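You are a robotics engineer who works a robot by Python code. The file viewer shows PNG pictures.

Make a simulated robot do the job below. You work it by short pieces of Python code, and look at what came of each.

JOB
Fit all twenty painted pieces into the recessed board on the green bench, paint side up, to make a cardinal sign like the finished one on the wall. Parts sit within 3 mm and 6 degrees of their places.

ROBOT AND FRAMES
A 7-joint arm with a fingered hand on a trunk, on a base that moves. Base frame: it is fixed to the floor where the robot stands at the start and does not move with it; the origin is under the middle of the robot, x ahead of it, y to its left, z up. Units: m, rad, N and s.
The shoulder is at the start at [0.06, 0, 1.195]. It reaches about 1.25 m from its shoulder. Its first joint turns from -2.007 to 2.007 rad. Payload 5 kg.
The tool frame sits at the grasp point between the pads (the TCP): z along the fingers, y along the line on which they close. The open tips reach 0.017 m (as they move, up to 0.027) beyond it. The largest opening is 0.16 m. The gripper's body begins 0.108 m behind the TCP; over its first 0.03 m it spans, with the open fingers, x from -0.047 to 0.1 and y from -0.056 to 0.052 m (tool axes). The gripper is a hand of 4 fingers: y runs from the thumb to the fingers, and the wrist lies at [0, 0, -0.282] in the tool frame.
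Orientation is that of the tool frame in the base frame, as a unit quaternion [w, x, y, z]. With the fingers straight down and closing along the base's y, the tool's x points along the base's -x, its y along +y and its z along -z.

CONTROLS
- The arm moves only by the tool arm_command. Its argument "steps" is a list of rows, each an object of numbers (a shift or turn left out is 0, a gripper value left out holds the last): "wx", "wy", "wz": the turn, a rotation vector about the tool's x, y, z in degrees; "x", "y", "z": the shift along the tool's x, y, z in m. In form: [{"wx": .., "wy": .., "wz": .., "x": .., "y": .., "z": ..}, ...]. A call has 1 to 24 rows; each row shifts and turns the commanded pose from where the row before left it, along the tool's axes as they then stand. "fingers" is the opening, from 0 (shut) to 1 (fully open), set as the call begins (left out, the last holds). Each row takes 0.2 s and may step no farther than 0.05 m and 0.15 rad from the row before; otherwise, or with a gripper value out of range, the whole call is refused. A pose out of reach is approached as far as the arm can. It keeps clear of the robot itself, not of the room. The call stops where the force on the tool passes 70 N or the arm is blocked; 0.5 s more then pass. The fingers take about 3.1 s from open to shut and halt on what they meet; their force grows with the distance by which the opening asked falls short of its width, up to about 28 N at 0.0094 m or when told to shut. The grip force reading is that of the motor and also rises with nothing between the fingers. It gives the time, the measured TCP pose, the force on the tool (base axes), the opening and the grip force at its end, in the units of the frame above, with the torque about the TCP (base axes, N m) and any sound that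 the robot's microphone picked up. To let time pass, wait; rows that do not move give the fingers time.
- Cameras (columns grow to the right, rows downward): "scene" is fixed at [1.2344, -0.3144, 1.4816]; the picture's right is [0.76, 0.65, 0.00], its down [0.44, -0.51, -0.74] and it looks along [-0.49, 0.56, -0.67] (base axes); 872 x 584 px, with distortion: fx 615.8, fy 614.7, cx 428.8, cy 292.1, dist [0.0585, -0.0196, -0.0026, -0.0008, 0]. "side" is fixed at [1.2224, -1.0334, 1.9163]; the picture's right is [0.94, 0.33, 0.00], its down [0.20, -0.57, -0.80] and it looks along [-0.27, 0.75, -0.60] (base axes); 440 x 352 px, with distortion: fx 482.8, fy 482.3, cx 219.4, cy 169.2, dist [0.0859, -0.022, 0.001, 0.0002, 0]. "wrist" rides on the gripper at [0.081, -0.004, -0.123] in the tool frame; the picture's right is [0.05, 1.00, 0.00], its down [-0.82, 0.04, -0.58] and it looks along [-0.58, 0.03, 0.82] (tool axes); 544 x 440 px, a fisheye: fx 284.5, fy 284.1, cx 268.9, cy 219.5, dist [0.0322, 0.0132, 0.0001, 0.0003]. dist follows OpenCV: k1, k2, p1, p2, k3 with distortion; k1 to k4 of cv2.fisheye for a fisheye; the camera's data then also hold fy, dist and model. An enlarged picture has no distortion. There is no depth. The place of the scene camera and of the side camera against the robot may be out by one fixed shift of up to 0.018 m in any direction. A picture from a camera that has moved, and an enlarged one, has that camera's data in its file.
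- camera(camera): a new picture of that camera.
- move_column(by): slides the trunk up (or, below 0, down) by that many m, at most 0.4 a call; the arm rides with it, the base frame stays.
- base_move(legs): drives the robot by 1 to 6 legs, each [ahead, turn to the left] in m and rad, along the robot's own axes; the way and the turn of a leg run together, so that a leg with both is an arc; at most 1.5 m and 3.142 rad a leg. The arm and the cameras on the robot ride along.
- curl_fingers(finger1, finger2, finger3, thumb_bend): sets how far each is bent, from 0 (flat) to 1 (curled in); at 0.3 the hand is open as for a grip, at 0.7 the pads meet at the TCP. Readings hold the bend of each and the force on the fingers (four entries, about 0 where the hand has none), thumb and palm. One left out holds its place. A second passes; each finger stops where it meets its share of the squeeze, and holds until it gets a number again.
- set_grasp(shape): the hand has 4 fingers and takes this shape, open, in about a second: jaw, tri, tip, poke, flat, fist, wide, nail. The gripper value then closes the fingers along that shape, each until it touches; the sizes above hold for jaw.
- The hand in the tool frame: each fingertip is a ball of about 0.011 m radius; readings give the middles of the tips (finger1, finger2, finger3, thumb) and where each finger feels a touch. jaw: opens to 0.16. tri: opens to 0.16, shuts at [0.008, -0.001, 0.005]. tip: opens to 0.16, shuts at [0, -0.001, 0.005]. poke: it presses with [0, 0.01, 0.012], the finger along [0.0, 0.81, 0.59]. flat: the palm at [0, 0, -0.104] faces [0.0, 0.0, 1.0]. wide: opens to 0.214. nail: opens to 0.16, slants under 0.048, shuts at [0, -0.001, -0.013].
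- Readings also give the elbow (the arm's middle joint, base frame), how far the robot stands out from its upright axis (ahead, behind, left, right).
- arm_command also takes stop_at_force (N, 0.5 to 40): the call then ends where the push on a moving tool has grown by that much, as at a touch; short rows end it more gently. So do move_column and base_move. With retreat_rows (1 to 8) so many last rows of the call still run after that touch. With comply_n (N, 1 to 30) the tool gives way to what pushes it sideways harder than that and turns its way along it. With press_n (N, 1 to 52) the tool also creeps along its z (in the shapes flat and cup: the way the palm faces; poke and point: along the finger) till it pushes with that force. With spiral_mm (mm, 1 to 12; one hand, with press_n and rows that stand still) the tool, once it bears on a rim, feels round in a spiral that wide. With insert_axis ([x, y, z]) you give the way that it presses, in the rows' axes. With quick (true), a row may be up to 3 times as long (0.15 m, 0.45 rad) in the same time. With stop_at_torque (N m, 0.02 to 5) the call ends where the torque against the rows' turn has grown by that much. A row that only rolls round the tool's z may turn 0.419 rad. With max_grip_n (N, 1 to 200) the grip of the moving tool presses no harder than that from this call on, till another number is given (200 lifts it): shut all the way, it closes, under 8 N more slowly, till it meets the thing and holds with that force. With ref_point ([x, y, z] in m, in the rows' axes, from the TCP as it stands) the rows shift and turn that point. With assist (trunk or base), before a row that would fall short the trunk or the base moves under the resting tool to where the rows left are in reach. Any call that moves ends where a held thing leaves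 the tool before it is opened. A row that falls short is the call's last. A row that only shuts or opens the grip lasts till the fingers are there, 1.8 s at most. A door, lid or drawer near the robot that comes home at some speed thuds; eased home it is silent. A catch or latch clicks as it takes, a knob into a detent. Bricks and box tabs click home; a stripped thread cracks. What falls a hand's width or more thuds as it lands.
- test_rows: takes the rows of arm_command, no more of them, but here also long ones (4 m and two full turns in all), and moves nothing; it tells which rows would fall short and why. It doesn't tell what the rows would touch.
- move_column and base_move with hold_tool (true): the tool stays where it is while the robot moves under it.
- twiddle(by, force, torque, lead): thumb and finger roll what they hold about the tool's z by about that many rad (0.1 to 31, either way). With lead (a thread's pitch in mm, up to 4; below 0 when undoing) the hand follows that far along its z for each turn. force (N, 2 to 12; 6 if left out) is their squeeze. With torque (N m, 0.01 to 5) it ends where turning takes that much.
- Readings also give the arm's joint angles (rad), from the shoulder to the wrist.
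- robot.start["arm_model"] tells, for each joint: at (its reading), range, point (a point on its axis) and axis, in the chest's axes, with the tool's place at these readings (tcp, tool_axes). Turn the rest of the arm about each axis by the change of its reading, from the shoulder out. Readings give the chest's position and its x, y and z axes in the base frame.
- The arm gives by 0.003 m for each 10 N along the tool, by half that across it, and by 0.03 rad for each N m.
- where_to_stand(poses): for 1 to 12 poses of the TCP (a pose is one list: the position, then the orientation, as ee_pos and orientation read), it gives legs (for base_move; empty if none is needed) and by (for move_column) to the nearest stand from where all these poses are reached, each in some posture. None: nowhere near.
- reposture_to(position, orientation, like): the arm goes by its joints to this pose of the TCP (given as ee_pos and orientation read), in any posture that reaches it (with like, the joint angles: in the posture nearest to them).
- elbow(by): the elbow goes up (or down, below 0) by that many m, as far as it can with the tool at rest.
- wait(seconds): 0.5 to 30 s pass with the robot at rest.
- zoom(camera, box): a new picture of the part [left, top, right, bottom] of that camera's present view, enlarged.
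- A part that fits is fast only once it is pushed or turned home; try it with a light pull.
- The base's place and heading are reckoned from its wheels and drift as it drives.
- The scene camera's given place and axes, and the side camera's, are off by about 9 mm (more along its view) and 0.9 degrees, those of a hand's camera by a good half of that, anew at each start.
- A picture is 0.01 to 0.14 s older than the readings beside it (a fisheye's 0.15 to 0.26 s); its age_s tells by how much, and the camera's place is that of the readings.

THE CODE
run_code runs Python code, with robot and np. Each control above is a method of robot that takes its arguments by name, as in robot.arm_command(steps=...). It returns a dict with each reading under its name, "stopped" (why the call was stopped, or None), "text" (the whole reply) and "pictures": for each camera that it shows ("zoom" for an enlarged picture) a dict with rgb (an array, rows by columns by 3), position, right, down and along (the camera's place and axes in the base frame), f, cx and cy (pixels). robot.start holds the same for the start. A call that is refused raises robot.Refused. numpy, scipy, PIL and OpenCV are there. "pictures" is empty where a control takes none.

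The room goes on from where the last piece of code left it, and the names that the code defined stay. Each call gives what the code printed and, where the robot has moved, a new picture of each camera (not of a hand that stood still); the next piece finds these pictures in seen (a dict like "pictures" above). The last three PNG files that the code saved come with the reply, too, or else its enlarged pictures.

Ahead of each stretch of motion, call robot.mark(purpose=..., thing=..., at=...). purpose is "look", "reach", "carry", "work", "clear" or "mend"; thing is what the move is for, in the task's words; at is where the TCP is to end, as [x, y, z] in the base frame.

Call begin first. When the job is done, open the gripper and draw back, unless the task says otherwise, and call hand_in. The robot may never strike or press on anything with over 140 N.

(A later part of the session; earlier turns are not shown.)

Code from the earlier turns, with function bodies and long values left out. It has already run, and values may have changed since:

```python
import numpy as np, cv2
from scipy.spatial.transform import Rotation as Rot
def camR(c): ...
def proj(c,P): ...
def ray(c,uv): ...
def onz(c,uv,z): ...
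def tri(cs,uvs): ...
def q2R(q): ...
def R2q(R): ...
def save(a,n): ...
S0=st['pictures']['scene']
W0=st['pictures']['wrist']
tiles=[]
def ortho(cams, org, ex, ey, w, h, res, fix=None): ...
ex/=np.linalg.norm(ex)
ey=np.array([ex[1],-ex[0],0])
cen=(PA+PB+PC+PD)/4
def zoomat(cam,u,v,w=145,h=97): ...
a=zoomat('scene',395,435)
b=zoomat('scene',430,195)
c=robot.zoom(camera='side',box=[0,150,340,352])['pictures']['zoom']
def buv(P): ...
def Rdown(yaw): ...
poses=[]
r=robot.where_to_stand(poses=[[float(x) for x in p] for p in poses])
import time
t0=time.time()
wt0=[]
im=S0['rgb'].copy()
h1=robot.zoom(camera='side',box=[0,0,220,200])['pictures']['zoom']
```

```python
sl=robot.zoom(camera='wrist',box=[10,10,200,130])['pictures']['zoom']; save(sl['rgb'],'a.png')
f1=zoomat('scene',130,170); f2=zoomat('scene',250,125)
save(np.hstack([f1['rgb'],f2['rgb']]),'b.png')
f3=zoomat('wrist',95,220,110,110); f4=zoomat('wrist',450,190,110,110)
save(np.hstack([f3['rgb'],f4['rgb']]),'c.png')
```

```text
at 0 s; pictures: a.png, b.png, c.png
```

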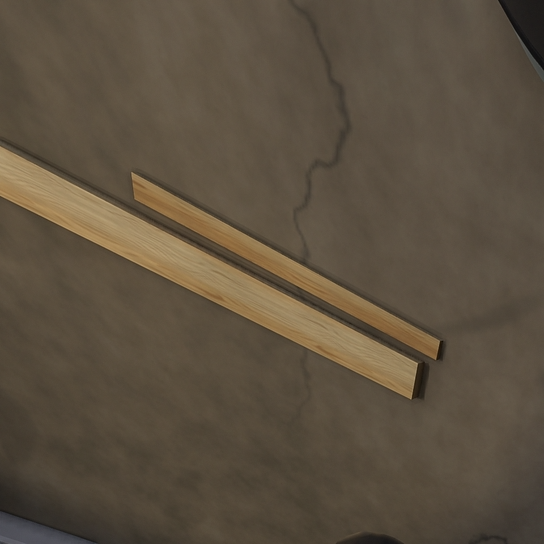

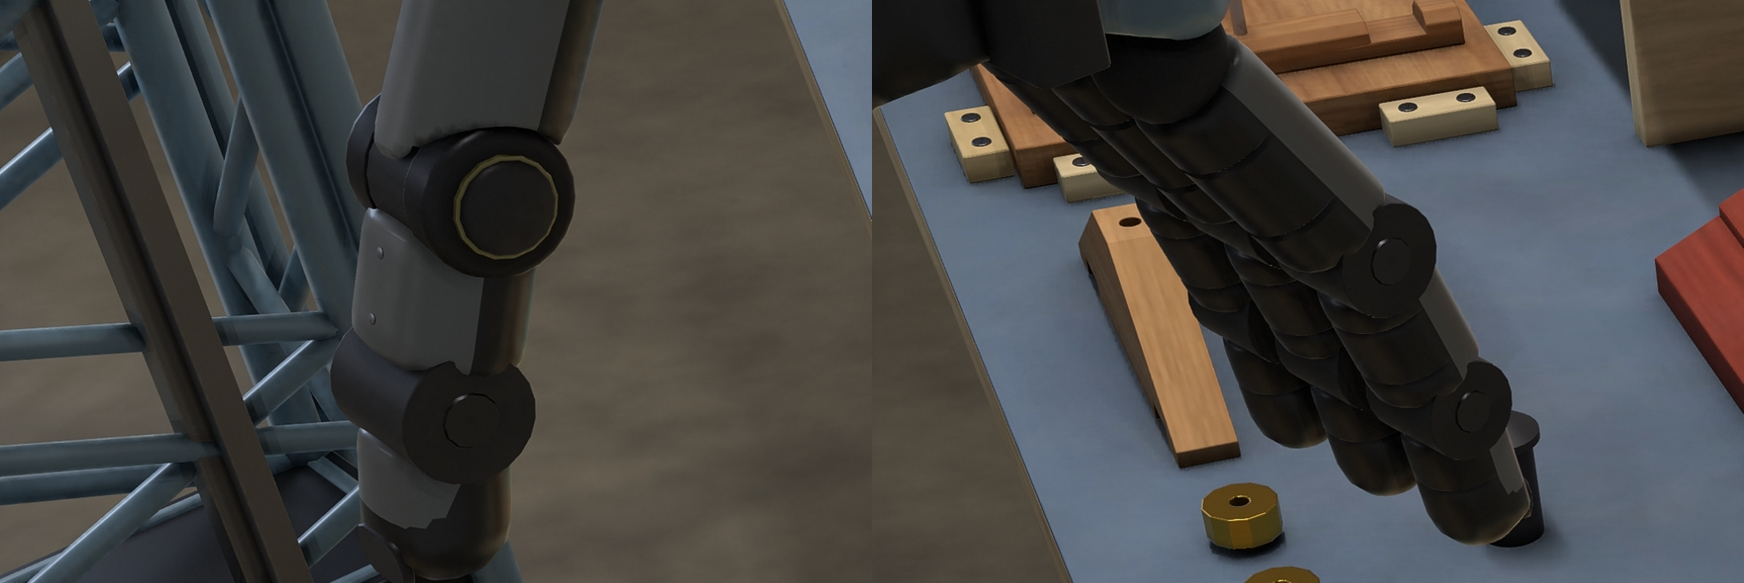

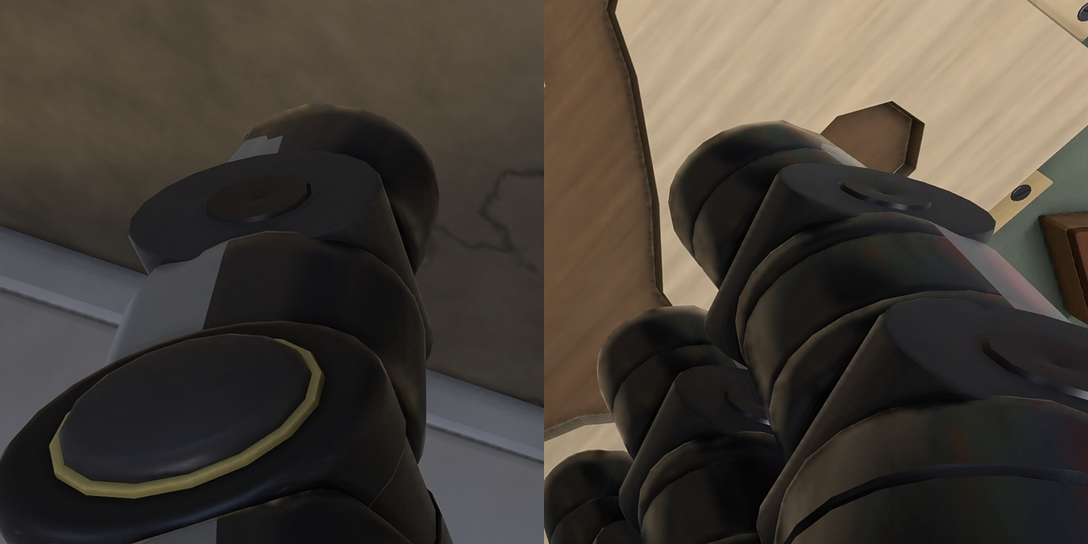

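```python
lib3=r'''
from scipy.optimize import least_squares
from scipy.ndimage import gaussian_filter1d, map_coordinates
def adj(c,p):
    # p: shift(3) and rotvec(3), both in world axes, about the camera's place
    R=Rot.from_rotvec(p[3:6]).as_matrix(); M=camR(c)@R.T
    d=dict(c); d['position']=np.asarray(c['position'])+p[:3]; d['right'],d['down'],d['along']=M; return d
def setpose(c,pos,M):
    d=dict(c); d['position']=np.asarray(pos); d['right'],d['down'],d['along']=M; return d
def area(P): P=np.asarray(P); return 0.5*np.sum(P[:,0]*np.roll(P[:,1],-1)-P[:,1]*np.roll(P[:,0],-1))
def ccw(P): P=np.asarray(P,float); return P if area(P)>0 else P[::-1]
def centroid(P):
    P=np.asarray(P); Q=np.roll(P,-1,0); w=P[:,0]*Q[:,1]-P[:,1]*Q[:,0]; return ((P+Q)*w[:,None]).sum(0)/(3*w.sum())
def normals(P):
    e=np.roll(P,-1,0)-P; e=e/np.linalg.norm(e,axis=1,keepdims=True); return np.stack([e[:,1],-e[:,0]],1)
def offs(P,d):
    n=normals(P); m=np.roll(n,1,0); return P+d*(n+m)/(1+(n*m).sum(1))[:,None]
def R2(a): return np.array([[np.cos(a),-np.sin(a)],[np.sin(a),np.cos(a)]])
def pick_tile(cams,P,marg=3):
    best=np.full(len(P),-1e9); idx=np.full(len(P),-1)
    for i,c in enumerate(cams):
        uv=proj(c,P); H,W=c['rgb'].shape[:2]
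        m=np.minimum(np.minimum(uv[:,0],W-1-uv[:,0]),np.minimum(uv[:,1],H-1-uv[:,1]))
        fr=((P-c['position'])@np.asarray(c['along']))>0
        k=(m>marg)&(m>best)&fr; idx[k]=i; best[k]=m[k]
    return idx
def profile(cams,P,T,N,rng,ns=None):
    # colour along the image normal of the edge through P (tangent T), from inside (-) to outside (+, side of N); rng in m at that range
    idx=pick_tile(cams,P); ns=ns or 81
    prof=np.full((len(P),ns,3),np.nan); rays=np.full((len(P),ns,3),np.nan); s=np.linspace(-1,1,ns)
    for i in set(idx[idx>=0]):
        c=cams[i]; k=idx==i; p=P[k]; v=p-c['position']; v/=np.linalg.norm(v,axis=1,keepdims=True)
        m=np.cross(T[k],v); m/=np.linalg.norm(m,axis=1,keepdims=True); m*=np.sign((m*N[k]).sum(1))[:,None]
        Q=p[:,None]+m[:,None]*(s*rng)[None,:,None]
        uv=proj(c,Q).astype(np.float32)
        im=cv2.remap(c['rgb'].astype(np.float32),uv[...,0],uv[...,1],cv2.INTER_LINEAR,borderMode=cv2.BORDER_REPLICATE)
        prof[k]=im; d=Q-c['position']; d/=np.linalg.norm(d,axis=2,keepdims=True); rays[k]=d@camR(c).T
    return prof,rays,idx>=0
def peak(g,rays):
    j=np.clip(np.argmax(g,1),1,g.shape[1]-2); i=np.arange(len(g))
    a,b,c=g[i,j-1],g[i,j],g[i,j+1]; den=a-2*b+c; t=np.where(den<-1e-9,0.5*(a-c)/np.minimum(den,-1e-9),0); t=np.clip(t,-1,1)
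    r=rays[i,j]+t[:,None]*(rays[i,j+1]-rays[i,j-1])/2
    return r/np.linalg.norm(r,axis=1,keepdims=True),b,(j>1)&(j<g.shape[1]-2)
def edge_res(pos,M,rays,A,B):
    # distance (m) between each measured ray and the 3D line A-B
    d=rays@M; t=B-A; n=np.cross(t,d); n/=np.linalg.norm(n,axis=1,keepdims=True)
    return ((A-pos)*n).sum(1)
'''
open('lib.py','a').write(lib3); exec(lib3)
# bench 2D frame: X along ex (right), Y toward the wall
def opx(p): p=np.asarray(p,float); return np.stack([-0.42+p[...,0]*0.00065, 0.28-p[...,1]*0.00065],-1)
Vpx={1:(647,235),2:(736,277),3:(760,312),4:(813,345),5:(755,360),6:(743,393),7:(745,453),8:(699,519),9:(812,499),10:(827,528),11:(716,566),12:(608,584),13:(626,547),14:(565,524),15:(502,627),16:(453,609),17:(426,570),18:(514,517),19:(538,476),20:(590,405),21:(642,348),22:(659,295)}
holes={'bird':opx([Vpx[i] for i in range(22,0,-1)]),
 'leafU':ccw(opx([(862,393),(846,465),(803,477),(801,435)])),
 'leafD':ccw(opx([(738,584),(787,571),(841,613),(758,620)])),
 'sun':ccw(opx([(498,272),(531,272),(553,294),(552,325),(529,347),(497,347),(475,325),(476,294)]))}
outer=ccw(opx([(401,202),(896,201),(891,659),(392,661)]))
print(area(holes['bird']))
def B2W(p,z,F):
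    p=np.asarray(p,float); q=p@R2(F[2]).T+F[:2]; return np.concatenate([q,np.broadcast_to(np.asarray(z,float)[...,None] if np.ndim(z) else z,q.shape[:-1]+(1,))],-1)
F0=np.array([cen[0],cen[1],np.arctan2(ex[1],ex[0])])
def board_edges(holes,outer):
    A=[];B=[]
    for P in holes.values(): P=P[::-1]; A+=list(P); B+=list(np.roll(P,-1,0))
    A+=list(outer); B+=list(np.roll(outer,-1,0))
    return np.array(A),np.array(B)   # light wood lies on the left of A->B
def meas_board(cams,A,B,rng,step=0.002,end=0.002,minc=25):
    P=[];E=[]
    for e,(a,b) in enumerate(zip(A,B)):
        L=np.linalg.norm(b-a); s=np.arange(end,L-end,step if L<0.2 else 2*step)/L
        P+=list(a+s[:,None]*(b-a)); E+=[e]*len(s)
    P=np.array(P);E=np.array(E); T=(B-A)[E]; T/=np.linalg.norm(T,axis=1,keepdims=True); N=np.cross(T,[0,0,1.])
    prof,rays,ok=profile(cams,P,T,N,rng)
    prof=prof[ok];rays=rays[ok];E=E[ok];P=P[ok]
    if len(E)==0: return E,np.zeros((0,3)),P
    L=prof@np.array([0.3,0.5,0.2]); sig=max(1.0,0.00022/(rng/40))
    g=-gaussian_filter1d(L,sig,axis=1,order=1,mode='nearest')*sig*2.5
    r,b,good=peak(g,rays)
    j=np.argmax(g,1); ins=prof[np.arange(len(j)),np.maximum(j-int(3*sig)-1,0)]
    good&=(b>minc)&(ins[:,0]>ins[:,2]+15)&(ins[:,1]>0.72*ins[:,0])&(ins[:,1]<0.95*ins[:,0])&(ins[:,0]>70)
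    return E[good],r[good],P[good]
A2,B2=board_edges(holes,outer)
E,r,P=meas_board(tiles,B2W(A2,0.833,F0),B2W(B2,0.833,F0),0.002)
res=edge_res(S0['position'],camR(S0),r,B2W(A2,0.833,F0)[E],B2W(B2,0.833,F0)[E]); print(len(E),res.std())
o=ortho(wt0,cen-0.42*ex-0.28*ey,ex,ey,1500,850,0.00065)
for Pp in list(holes.values())+[outer]:
    cv2.polylines(o,[np.round(np.stack([(Pp[:,0]+0.42)/0.00065,(0.28-Pp[:,1])/0.00065],1)).astype(np.int32)],True,(0,255,255),1)
save(o,'a.png')
```

```text
0.02418221
981 0.00031012698744728
at 0 s; pictures: a.png
```

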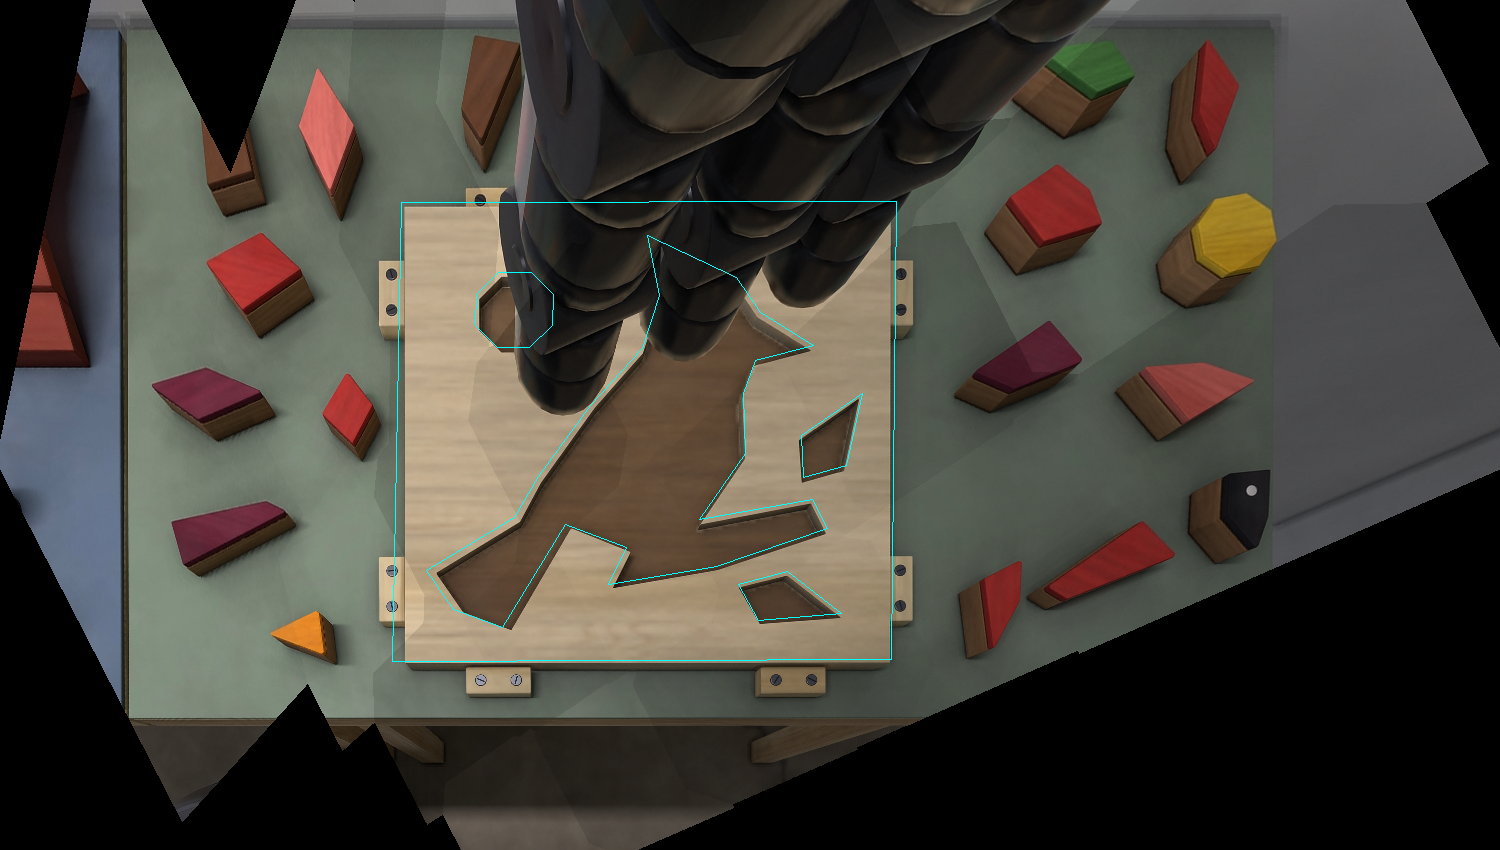

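```python
robot.mark(purpose='reach',thing='painted pieces on the green bench',at=[0.78,0.21,1.07])
r=robot.base_move(legs=[[0,-0.68],[0.35,0],[0.08,1.45]])
print(r['text'])
```

```text
t: 7.9
ee_pos: [0.7738, 0.2221, 1.0728]
orientation: [0.0, -0.386, 0.922, 0.0]
ft_force: [-0.7, -0.7, -0.1]
wrist_torque: [0.01, 0.02, 0.0]
grip_width: 0.1598
gripper_force: 0.1
shape: jaw
bend: [0.3, 0.3, 0.3, 0.3]
finger forces: [0.0, 0.0, 0.0, 0.0, 0.0, 0.0]
fingertips: [[0.0304, 0.09, 0.0059], [-0.0003, 0.0901, 0.0066], [-0.0302, 0.0904, 0.0065], [-0.0002, -0.0921, 0.0039]]
joint angles: [0.361, 0.34, 0.408, 2.056, -0.19, 0.78, -1.408]
elbow: [0.5616, -0.0592, 1.65]
trunk travel left (down, up): [-0.55, 0.44]
robot x, y, heading: [0.3439, -0.2074, 0.797]
stands out: [0.668, 0.31, 0.35, 0.35]
chest position: [0.3435, -0.2072, 1.1947]
chest axes: [[0.7009, 0.7133, 0.0], [-0.7133, 0.7009, 0.0002], [0.0001, -0.0001, 1.0]]
at 8 s; pictures: scene, wrist, side
```

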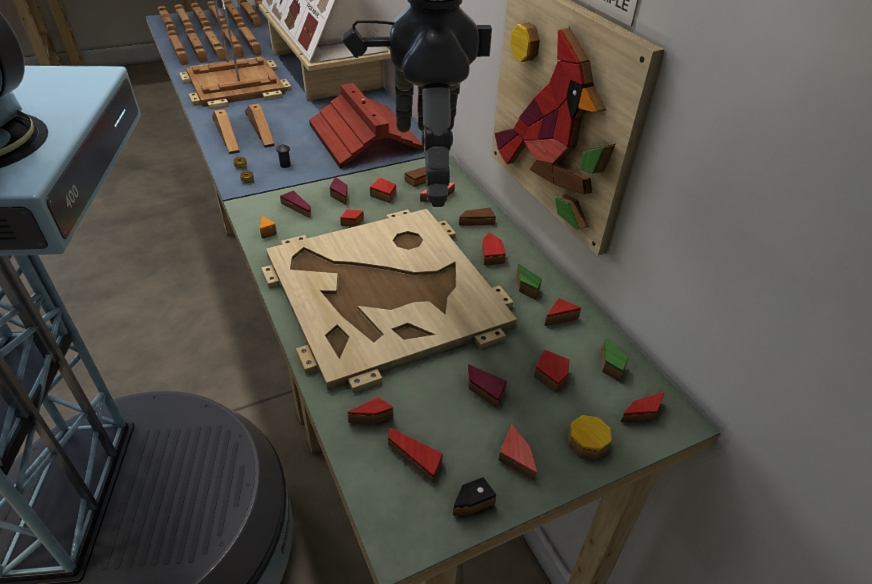

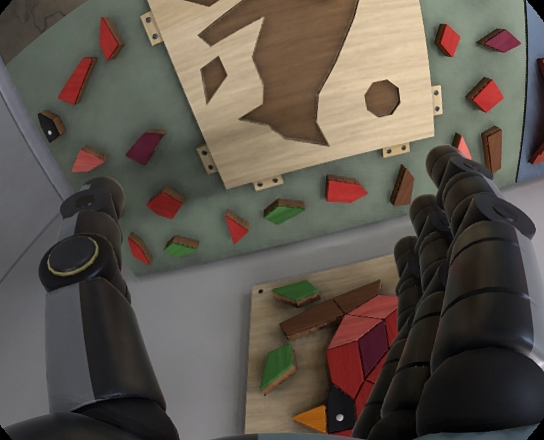

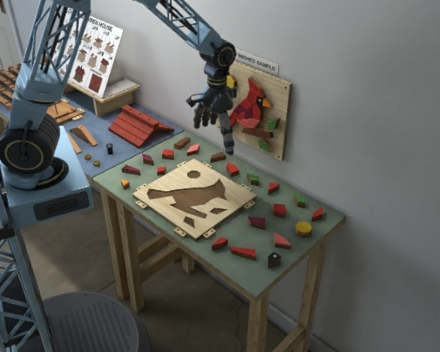

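```python
robot.mark(purpose='reach',thing='first painted piece',at=[0.774,0.222,1.07])
r=robot.set_grasp(shape='tip'); print(r['text'])
R1=r
def wtiles(xs,ys,w=91,h=73):
    return [robot.zoom(camera='wrist',box=[x0,y0,x0+w,y0+h])['pictures']['zoom'] for y0 in ys for x0 in xs]
wt1=wtiles([20,92,164,236,308,380,453],[0,65,130,195])
ws1=wtiles([236,308,380],[265,330,367])
o=ortho(wt1,cen-0.42*ex-0.28*ey,ex,ey,1500,850,0.00065)
for Pp in list(holes.values())+[outer]:
    cv2.polylines(o,[np.round(np.stack([(Pp[:,0]+0.42)/0.00065,(0.28-Pp[:,1])/0.00065],1)).astype(np.int32)],True,(0,255,255),1)
save(o,'a.png')
h=robot.zoom(camera='scene',box=[310,0,560,220])['pictures']['zoom']; save(h['rgb'],'b.png')
h2=robot.zoom(camera='side',box=[160,30,280,170])['pictures']['zoom']; save(cv2.resize(h2['rgb'],None,fx=2,fy=2,interpolation=cv2.INTER_CUBIC),'c.png')
```

```text
t: 8.8
ee_pos: [0.7735, 0.2224, 1.0728]
orientation: [0.0, -0.386, 0.922, 0.001]
ft_force: [-0.4, 0.6, -0.1]
wrist_torque: [-0.04, 0.0, -0.01]
grip_width: 0.1598
gripper_force: 0.1
shape: tip
bend: [0.05, 0.3, 0.05, 0.25]
finger forces: [0.1, 0.1, 0.1, 0.1, 0.1, 0.0]
fingertips: [[0.0294, 0.121, -0.0123], [-0.0003, 0.0901, 0.0066], [-0.0301, 0.1211, -0.012], [0.0005, -0.0928, 0.0037]]
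joint angles: [0.361, 0.34, 0.408, 2.056, -0.188, 0.78, -1.408]
elbow: [0.5616, -0.0592, 1.65]
trunk travel left (down, up): [-0.55, 0.44]
robot x, y, heading: [0.3439, -0.2074, 0.797]
stands out: [0.668, 0.31, 0.35, 0.35]
chest position: [0.3434, -0.207, 1.1947]
chest axes: [[0.7009, 0.7133, -0.0001], [-0.7133, 0.7009, -0.0001], [0.0, 0.0001, 1.0]]
at 9 s; pictures: scene, wrist, side, a.png, b.png, c.png
```

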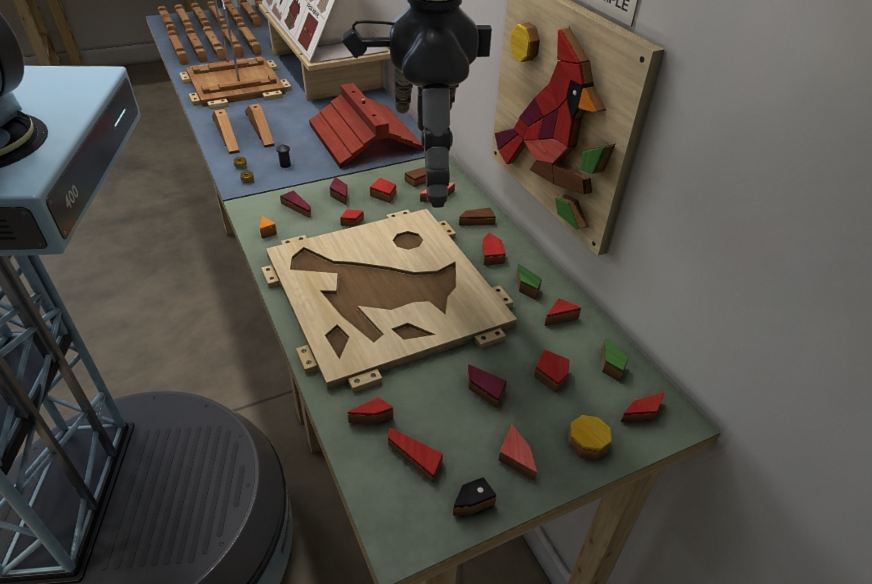

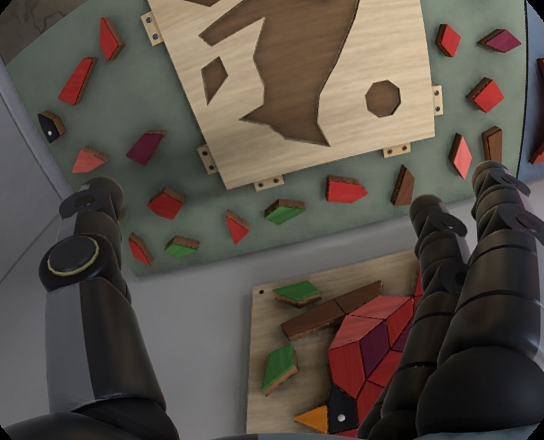

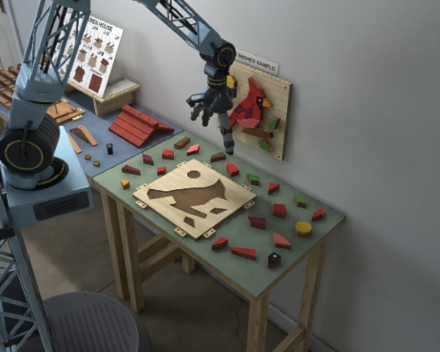

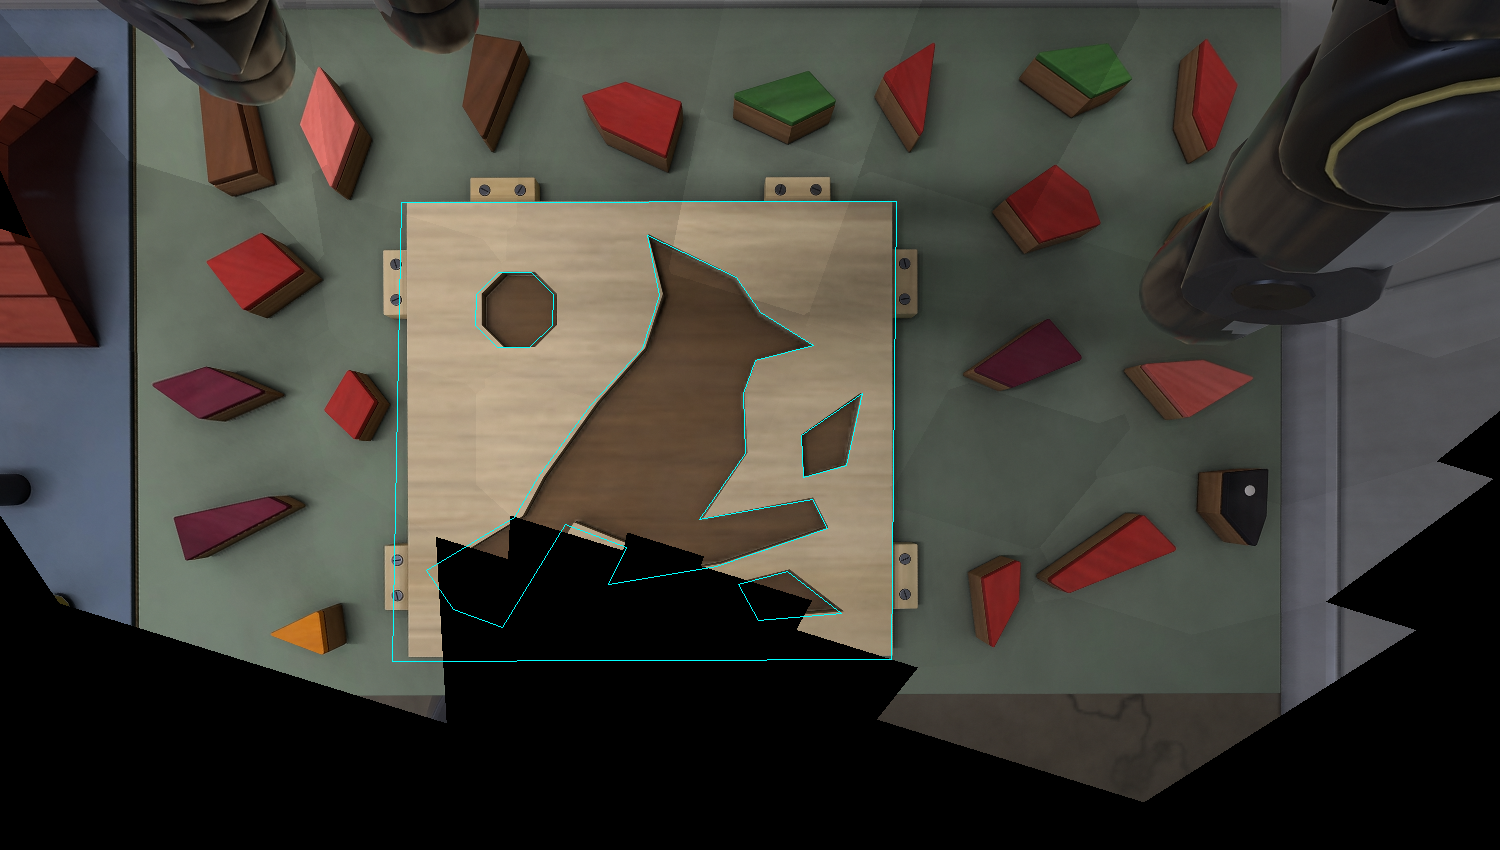

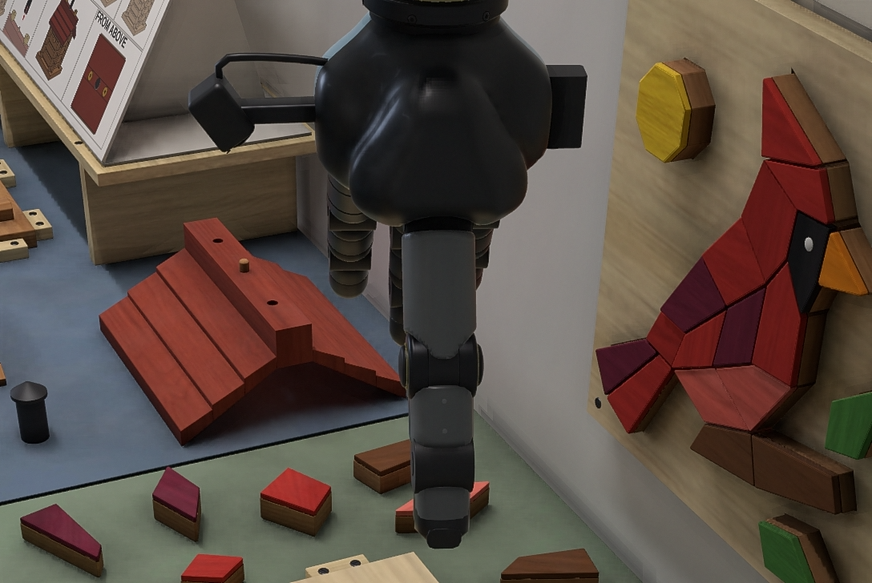

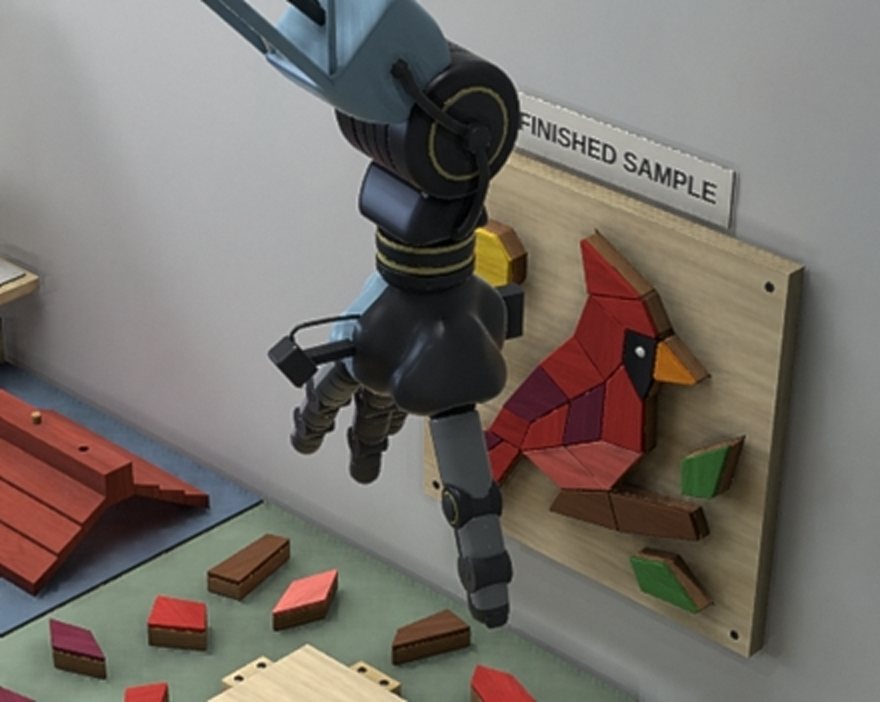

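```python
a=zoomat('wrist',345,188,60,60); b=zoomat('wrist',283,210,60,60)
save(cv2.resize(np.hstack([a['rgb'],b['rgb']]),None,fx=1.5,fy=1.5,interpolation=cv2.INTER_CUBIC),'a.png'); print(a['f'])
a=zoomat('scene',590,437,70,60); b=zoomat('scene',475,497,70,60)
save(np.hstack([a['rgb'],b['rgb']]),'b.png'); print(a['f'])
org=cen+ey*(-0.265)-0.18*ex; org[2]=1.23
save(ortho(ws1+wt1,org,ex,[0,0,-1],1200,1100,0.0003),'c.png')
```

```text
2029.3
6000.6
at 9 s; pictures: a.png, b.png, c.png
```

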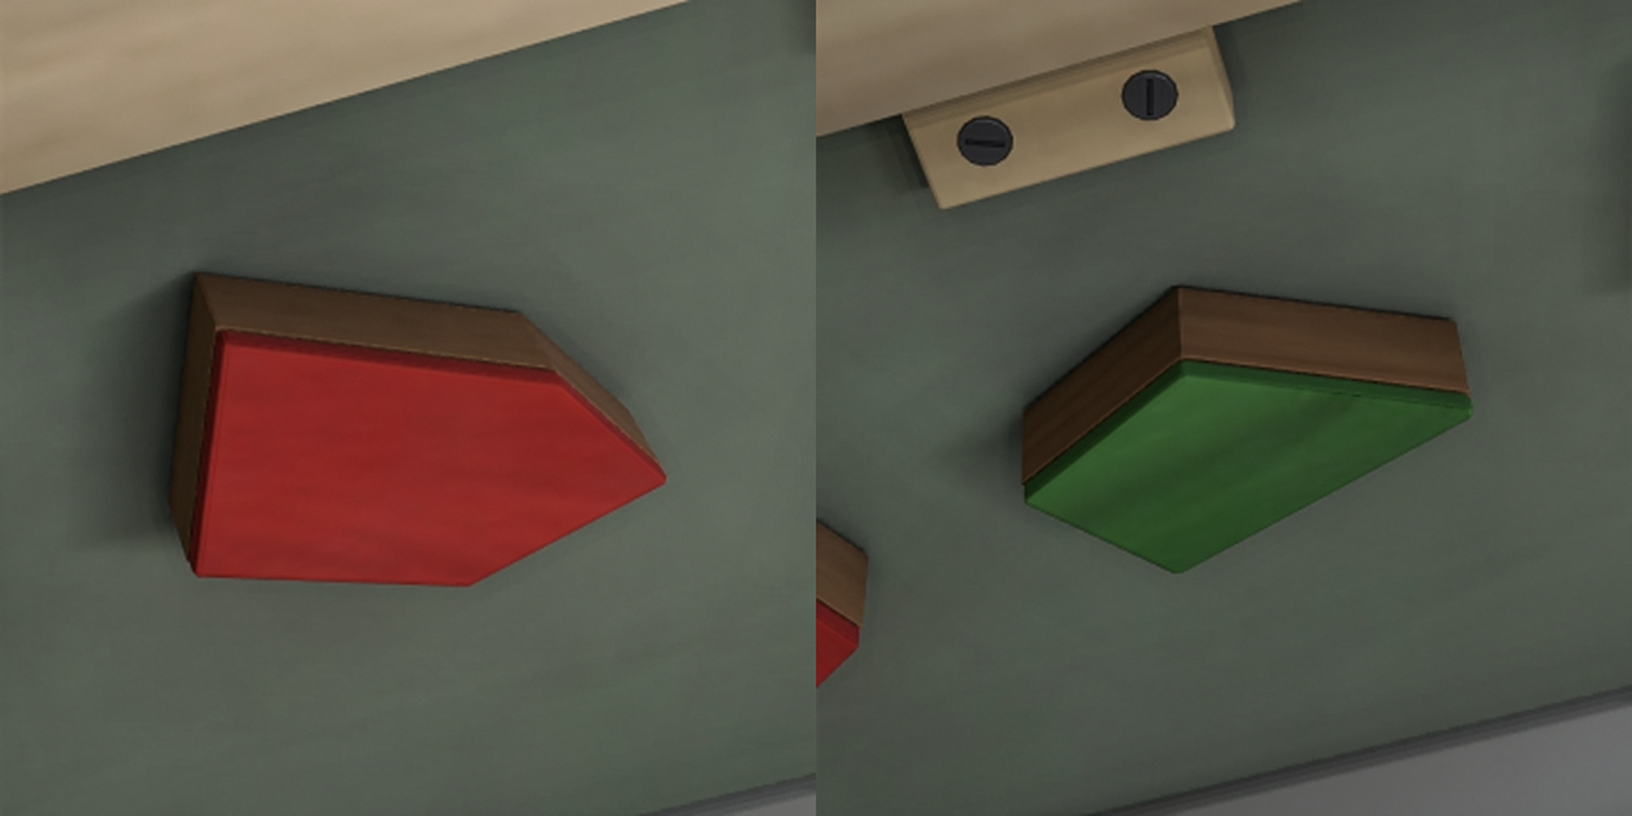

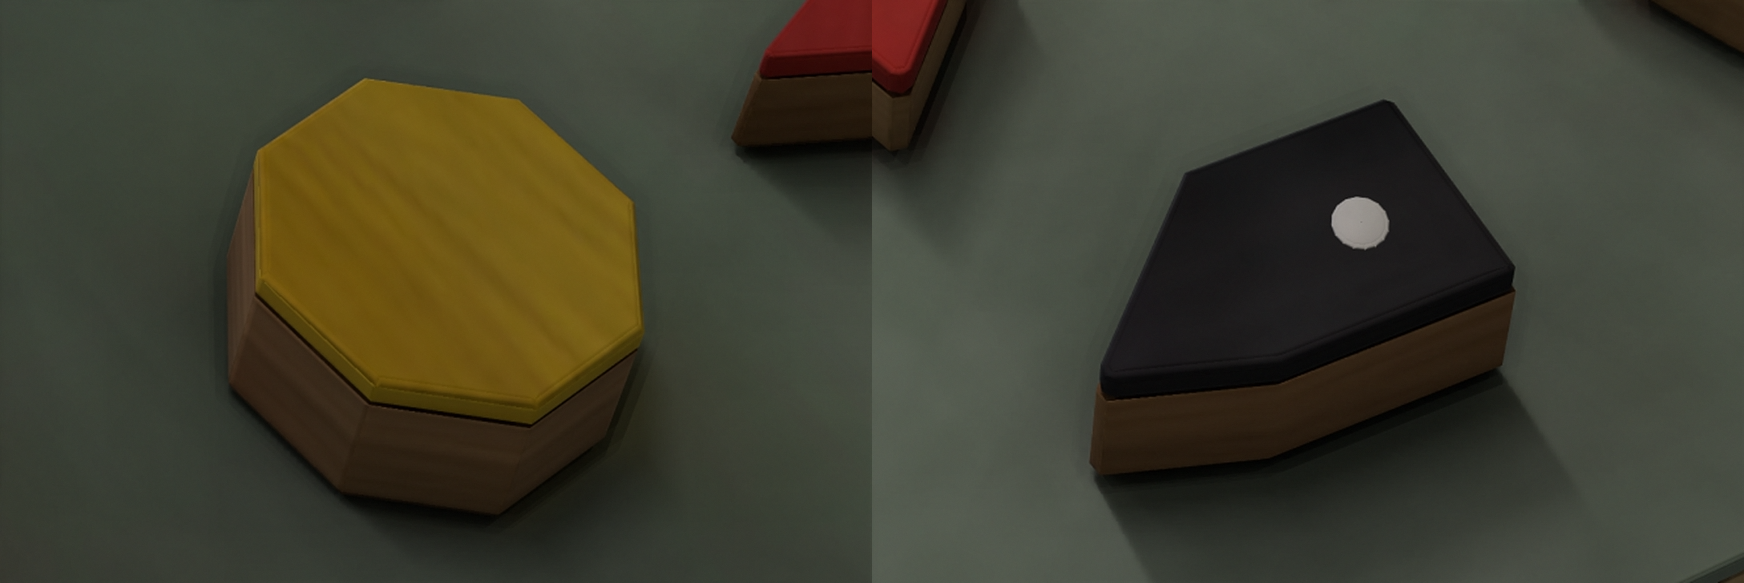

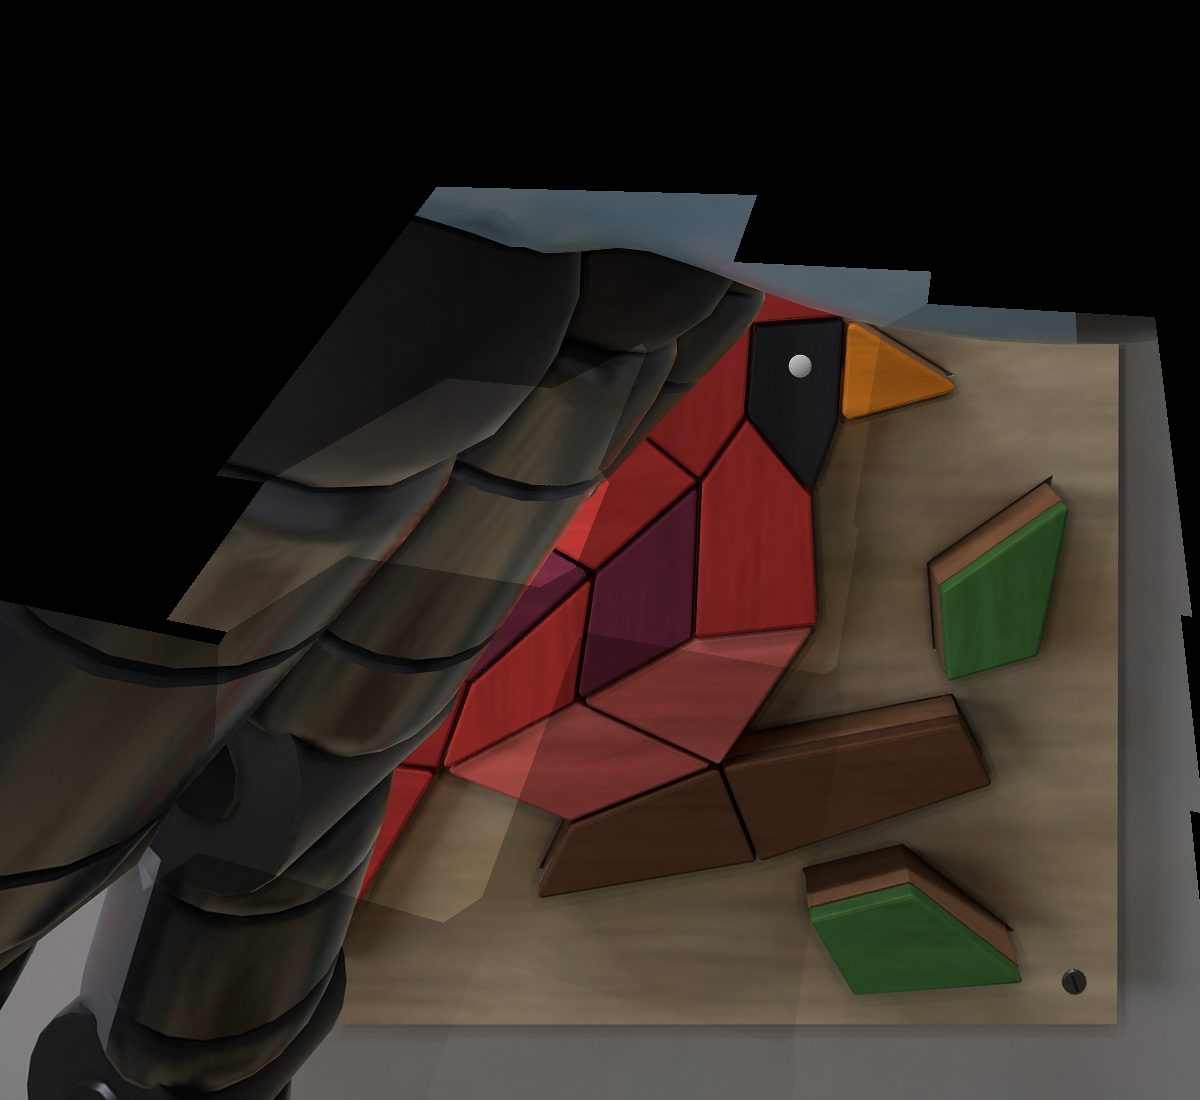

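```python
lib4=r'''
KIND={'branchR':'brown','branchL':'brown','belly2':'red','belly1':'red','breast':'red','leafA':'green','leafB':'green','crest':'red','wingR':'red','neck':'red','sun':'yellow','wingP1':'red','mask':'black','tailR':'red','head':'red','back':'red','wingP2':'red','rump':'red','tailP':'red','beak':'yellow'}
CW={'red':np.array([1,-2,1.]),'green':np.array([-1,2,-1.]),'yellow':np.array([.5,.5,-1.]),'black':np.array([-.8,-.5,0.2]),'brown':np.array([1.5,-2,0.])}
def cap_samples(Q,step=0.0015,end=0.003):
    E=[];S=[]
    for e in range(len(Q)):
        L=np.linalg.norm(Q[(e+1)%len(Q)]-Q[e]); s=np.arange(end,L-end,step)/L; E+=[e]*len(s); S+=list(s)
    return np.array(E),np.array(S)
def cap_lines(Q,E,K,tc,ch):
    # local 3D lines (z=0 at the top): K 0 bottom of cap, 1 under the chamfer, 2 top
    Qi=offs(Q,-ch); n=len(Q)
    A=np.where((K==2)[:,None],Qi[E],Q[E]); B=np.where((K==2)[:,None],Qi[(E+1)%n],Q[(E+1)%n])
    z=np.array([-tc,-ch,0.])[K][:,None]
    return np.hstack([A,z]),np.hstack([B,z])
def meas_cap(cams,kind,Q,Rw,tw,tc,ch,rng,minc=9,step=0.0015,faronly=False):
    E,S=cap_samples(Q,step); pos=cams[0]['position']
    n3=np.hstack([normals(Q),np.zeros((len(Q),1))])[E]@Rw.T
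    PP=[]
    for k in range(3):
        A,B=cap_lines(Q,E,np.full(len(E),k),tc,ch); PP.append((A+S[:,None]*(B-A))@Rw.T+tw)
    T=(B-A)@Rw.T; T/=np.linalg.norm(T,axis=1,keepdims=True)
    v=PP[1]-pos; m=np.cross(T,v); m*=np.sign((m*n3).sum(1))[:,None]
    K=np.argmax(np.stack([(p*m).sum(1) for p in PP],1),1); P=np.array(PP)[K,np.arange(len(E))]
    prof,rays,ok=profile(cams,P,T,n3,rng)
    if kind=='brown' or faronly: ok&=K>0
    prof,rays,E,K,P=prof[ok],rays[ok],E[ok],K[ok],P[ok]
    if len(E)==0: return E,K,np.zeros((0,3)),P
    f=prof@CW[kind]; sig=max(1.0,0.00018/(rng/40))
    g=-gaussian_filter1d(f,sig,axis=1,order=1,mode='nearest')*sig*2.5
    mx=g.max(1,keepdims=True); loc=(g>=np.roll(g,1,1))&(g>=np.roll(g,-1,1))&(g>0.5*mx); loc[:,0]=loc[:,-1]=False
    j=g.shape[1]-1-np.argmax(loc[:,::-1],1); w=np.abs(np.arange(g.shape[1])[None]-j[:,None])<=1
    r,b,good=peak(np.where(w,g,-1e3),rays); good&=(b>minc)&loc.any(1)
    ins=prof[np.arange(len(j)),np.maximum(j-int(3*sig)-1,0)]; ch_=ins@CW[kind]/(ins.sum(1)+1)
    if kind=='black': good&=ins.max(1)<60
    else: good&=ch_>{'red':0.15,'green':0.25,'yellow':0.27,'brown':0.05}[kind]
    return E[good],K[good],r[good],P[good]
def Rz(a): return Rot.from_rotvec([0,0,a]).as_matrix()
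'''
open('lib.py','a').write(lib4); exec(lib4)
init={'branchR':[(188,72),(218,61),(243,171),(196,183)],'belly2':[(311,68),(349,121),(323,184),(291,125)],'branchL':[(471,36),(517,43),(475,132),(457,106)],
'breast':[(575,96),(619,83),(677,104),(657,153),(591,123)],'leafA':[(725,94),(799,72),(824,99),(773,121)],'crest':[(877,73),(926,45),(915,127)],
'leafB':[(1032,53),(1100,45),(1122,76),(1081,92)],'wingR':[(1207,42),(1236,88),(1216,145),(1198,101)],'neck':[(1005,196),(1051,164),(1078,183),(1091,216),(1037,239)],
'sun':[(1205,198),(1237,194),(1260,214),(1263,247),(1244,270),(1212,273),(1188,254),(1185,221)],'wingP1':[(973,367),(1046,317),(1078,354),(1008,385)],
'belly1':[(1146,363),(1203,357),(1254,376),(1191,412)],'mask':[(1223,468),(1264,465),(1265,508),(1253,540),(1221,508)],'tailR':[(1053,580),(1147,515),(1180,547),(1069,592)],
'head':[(973,574),(1008,558),(1006,605),(983,642)],'back':[(190,262),(246,232),(288,266),(228,307)],'wingP2':[(129,384),(187,366),(243,391),(182,416)],
'rump':[(309,409),(337,370),(362,399),(338,437)],'tailP':[(151,520),(249,498),(270,508),(162,561)],'beak':[(242,633),(291,610),(295,652)]}
# ---- board bundle
G={'S':tiles,'W0':wt0,'W1':wt1}; corr={k:np.zeros(6) for k in G}; zbd=0.833
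hn=list(holes); sizes=[len(holes[k]) for k in hn]
WH=np.array([0.32,0.297])
def rect(WH): return np.array([[-1,-1],[1,-1],[1,1],[-1,1]])*WH/2
def cg(k): return [adj(c,corr[k]) for c in G[k]]
F=F0.copy()
def packb(): return np.concatenate([F,[zbd],WH]+[corr[k] for k in G]+[holes[k].ravel() for k in hn])
def unpackb(x):
    F=x[:3]; z=x[3]; WH=x[4:6]; i=6; co={}
    for k in G: co[k]=x[i:i+6]; i+=6
    h={}
    for k,n in zip(hn,sizes): h[k]=x[i:i+2*n].reshape(n,2); i+=2*n
    return F,z,WH,co,h
for it,rng in enumerate([0.007,0.004,0.002,0.001,0.001]):
    A2,B2=board_edges(holes,rect(WH)); M={k:meas_board(cg(k),B2W(A2,zbd,F),B2W(B2,zbd,F),rng,minc=18) for k in G}
    def fun(x,det=False):
        F_,z_,WH_,co,h=unpackb(x); A2,B2=board_edges(h,rect(WH_)); A=B2W(A2,z_,F_);B=B2W(B2,z_,F_); out=[]
        for k in G:
            c=adj(G[k][0],co[k]); E,r_,_=M[k]; out.append(edge_res(c['position'],camR(c),r_,A[E],B[E])/(rng*0.15))
        if det: return [(len(o),np.round(np.median(np.abs(o))*rng*150,3)) for o in out]
        out+=[co['S']/np.array([.009]*3+[.015]*3),co['W0']/np.array([.005]*3+[.008]*3),co['W1']/np.array([.004]*3+[.008]*3)]
        return np.concatenate(out)
    s=least_squares(fun,packb(),loss='cauchy',x_scale=0.001,max_nfev=30); F,zbd,WH,corr,holes=unpackb(s.x); print(fun(s.x,True))
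print(F,zbd,WH); print({k:np.round(v*1000,1) for k,v in corr.items()})
```

```text
[(990, np.float64(0.022)), (826, np.float64(0.024)), (766, np.float64(0.023))]
[(958, np.float64(0.019)), (803, np.float64(0.018)), (751, np.float64(0.017))]
[(984, np.float64(0.019)), (825, np.float64(0.019)), (771, np.float64(0.016))]
[(982, np.float64(0.0)), (825, np.float64(0.0)), (771, np.float64(0.0))]
Traceback (most recent call last):
  File "code14", line 63, in <module>
    A2,B2=board_edges(holes,rect(WH)); M={k:meas_board(cg(k),B2W(A2,zbd,F),B2W(B2,zbd,F),rng,minc=18) for k in G}
                                            ~~~~~~~~~~^^^^^^^^^^^^^^^^^^^^^^^^^^^^^^^^^^^^^^^^^^^^^^^
  File "code10", line 73, in meas_board
    P=np.array(P);E=np.array(E); T=(B-A)[E]; T/=np.linalg.norm(T,axis=1,keepdims=True); N=np.cross(T,[0,0,1.])
                                   ~~~~~^^^
IndexError: arrays used as indices must be of integer (or boolean) type
at 9 s; pictures: none, as the robot has not moved
```

```python
lib5=r'''
def edge_res(pos,M,rays,A,B):
    # angle (rad) between each measured ray and the plane through the camera and the line A-B
    n=np.cross(A-pos,B-pos); n/=np.linalg.norm(n,axis=1,keepdims=True)
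    return ((rays@M)*n).sum(1)
'''
open('lib.py','a').write(lib5); exec(lib5)
holes={'bird':opx([Vpx[i] for i in range(22,0,-1)]),
 'leafU':ccw(opx([(862,393),(846,465),(803,477),(801,435)])),
 'leafD':ccw(opx([(738,584),(787,571),(841,613),(758,620)])),
 'sun':ccw(opx([(498,272),(531,272),(553,294),(552,325),(529,347),(497,347),(475,325),(476,294)]))}
corr={k:np.zeros(6) for k in G}; zbd=0.833; WH=np.array([0.32,0.297]); F=F0.copy()
for it,(rng,sg) in enumerate([(0.007,2e-3),(0.004,1e-3),(0.002,5e-4),(0.001,5e-4)]):
    A2,B2=board_edges(holes,rect(WH)); M={k:meas_board(cg(k),B2W(A2,zbd,F),B2W(B2,zbd,F),rng,minc=18) for k in G}
    def fun(x,det=False):
        F_,z_,WH_,co,h=unpackb(x); A2,B2=board_edges(h,rect(WH_)); A=B2W(A2,z_,F_);B=B2W(B2,z_,F_); out=[]
        for k in G:
            c=adj(G[k][0],co[k]); E,r_,_=M[k]; out.append(edge_res(c['position'],camR(c),r_,A[E],B[E])/sg)
        if det: return [(len(o),np.round(np.median(np.abs(o))*sg*1000,3)) for o in out]
        out+=[co['S']/np.array([.009]*3+[.015]*3),co['W0']/np.array([.005]*3+[.008]*3),co['W1']/np.array([.004]*3+[.008]*3)]
        return np.concatenate(out)
    s=least_squares(fun,packb(),loss='cauchy',x_scale=0.001,max_nfev=30); F,zbd,WH,corr,holes=unpackb(s.x); print(fun(s.x,True))
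print(F,zbd,WH); print({k:np.round(v*1000,1) for k,v in corr.items()})
# pieces
def W2B(P,F): return (np.asarray(P)[...,:2]-F[:2])@R2(F[2])
CG={k:cg(k) for k in G}
PC={}
tc,ch=0.004,0.0007
for n,px in init.items():
    Pw=B2W(opx(px),0.833,F0); rr=ray(CG['S'][0],proj(tiles[0],Pw)); p0=CG['S'][0]['position']
    best=None
    for dz in [0.003,0.006,0.009,0.012]:
        z=zbd+dz; Q=ccw(W2B(p0+rr*((z-p0[2])/rr[:,2])[:,None],F)); Q=offs(Q,0.0004)
        Rw=Rz(F[2])
        for rng,sg in [(0.003,2e-3),(0.0015,5e-4),(0.001,3e-4)]:
            Ms={k:meas_cap(CG[k],KIND[n],Q,Rw,np.array([F[0],F[1],z]),tc,ch,rng) for k in G}
            x0=np.append(Q.ravel(),z)
            def fun(x,det=False):
                out=[]
                for k in G:
                    E,K,r_,_=Ms[k]
                    if len(E)==0: out.append(np.zeros(0)); continue
                    A,B=cap_lines(x[:-1].reshape(-1,2),E,K,tc,ch); t=np.array([F[0],F[1],x[-1]]); c=CG[k][0]
                    out.append(edge_res(c['position'],camR(c),r_,A@Rw.T+t,B@Rw.T+t)/sg)
                if det: return out
                return np.concatenate(out+[(x-x0)/0.01])
            s=least_squares(fun,x0,loss='cauchy',x_scale=0.001); Q=s.x[:-1].reshape(-1,2); z=s.x[-1]
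        o=fun(s.x,True); sc=sum((np.abs(a)<1.5).sum() for a in o)
        if best is None or sc>best[0]: best=(sc,Q,z,[(len(a),round(float(np.median(np.abs(a)))*sg*1000,2) if len(a) else 0) for a in o])
    PC[n]=dict(Q=best[1],z=best[2]); print(n,best[0],round((best[2]-zbd)*1000,2),best[3])
```

```text
[(990, np.float64(0.033)), (826, np.float64(0.052)), (766, np.float64(0.055))]
[(1003, np.float64(0.027)), (841, np.float64(0.038)), (783, np.float64(0.037))]
[(1003, np.float64(0.025)), (840, np.float64(0.038)), (784, np.float64(0.038))]
[(1002, np.float64(0.025)), (838, np.float64(0.037)), (783, np.float64(0.038))]
[ 0.69628099  0.20440092 -0.42033571] 0.8234207600558608 [0.32349591 0.3033682 ]
{'S': array([ -5.1, -17.1,  -1.5,  14.9, -17. ,  -4.3]), 'W0': array([-0.1, -0.8,  0.4, -2.6,  1.6,  2.8]), 'W1': array([ 0.9,  1.4,  0. , -3.1,  1. ,  1.4])}
branchR 118 3.31 [(60, 0.02), (16, 0.04), (42, 0.03)]
belly2 303 2.66 [(109, 0.08), (109, 0.15), (109, 0.1)]
branchL 168 3.1 [(62, 0.02), (43, 0.12), (63, 0.07)]
breast 202 5.66 [(101, 0.1), (0, 0), (101, 0.05)]
leafA 180 8.59 [(90, 0.05), (0, 0), (90, 0.03)]
crest 178 7.59 [(89, 0.17), (0, 0), (89, 0.06)]
leafB 248 8.25 [(87, 0.15), (75, 0.2), (87, 0.1)]
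wingR 286 4.13 [(96, 0.08), (96, 0.22), (96, 0.11)]
neck 278 6.16 [(93, 0.08), (93, 0.12), (93, 0.09)]
sun 160 9.01 [(80, 0.04), (79, 0.05), (1, 0.09)]
wingP1 280 4.61 [(99, 0.13), (86, 0.11), (102, 0.07)]
belly1 307 3.81 [(103, 0.12), (103, 0.16), (103, 0.12)]
mask 229 6.19 [(77, 0.22), (77, 0.19), (77, 0.14)]
tailR 360 1.45 [(122, 0.13), (122, 0.21), (122, 0.08)]
head 237 7.42 [(79, 0.13), (79, 0.05), (79, 0.08)]
back 267 5.58 [(95, 0.07), (95, 0.15), (95, 0.12)]
wingP2 217 6.0 [(91, 0.06), (77, 0.17), (69, 0.14)]
rump 195 2.37 [(66, 0.05), (66, 0.1), (66, 0.1)]
tailP 276 2.08 [(109, 0.09), (70, 0.1), (101, 0.09)]
beak 165 7.58 [(61, 0.03), (55, 0.12), (61, 0.09)]
at 9 s; pictures: none, as the robot has not moved
```

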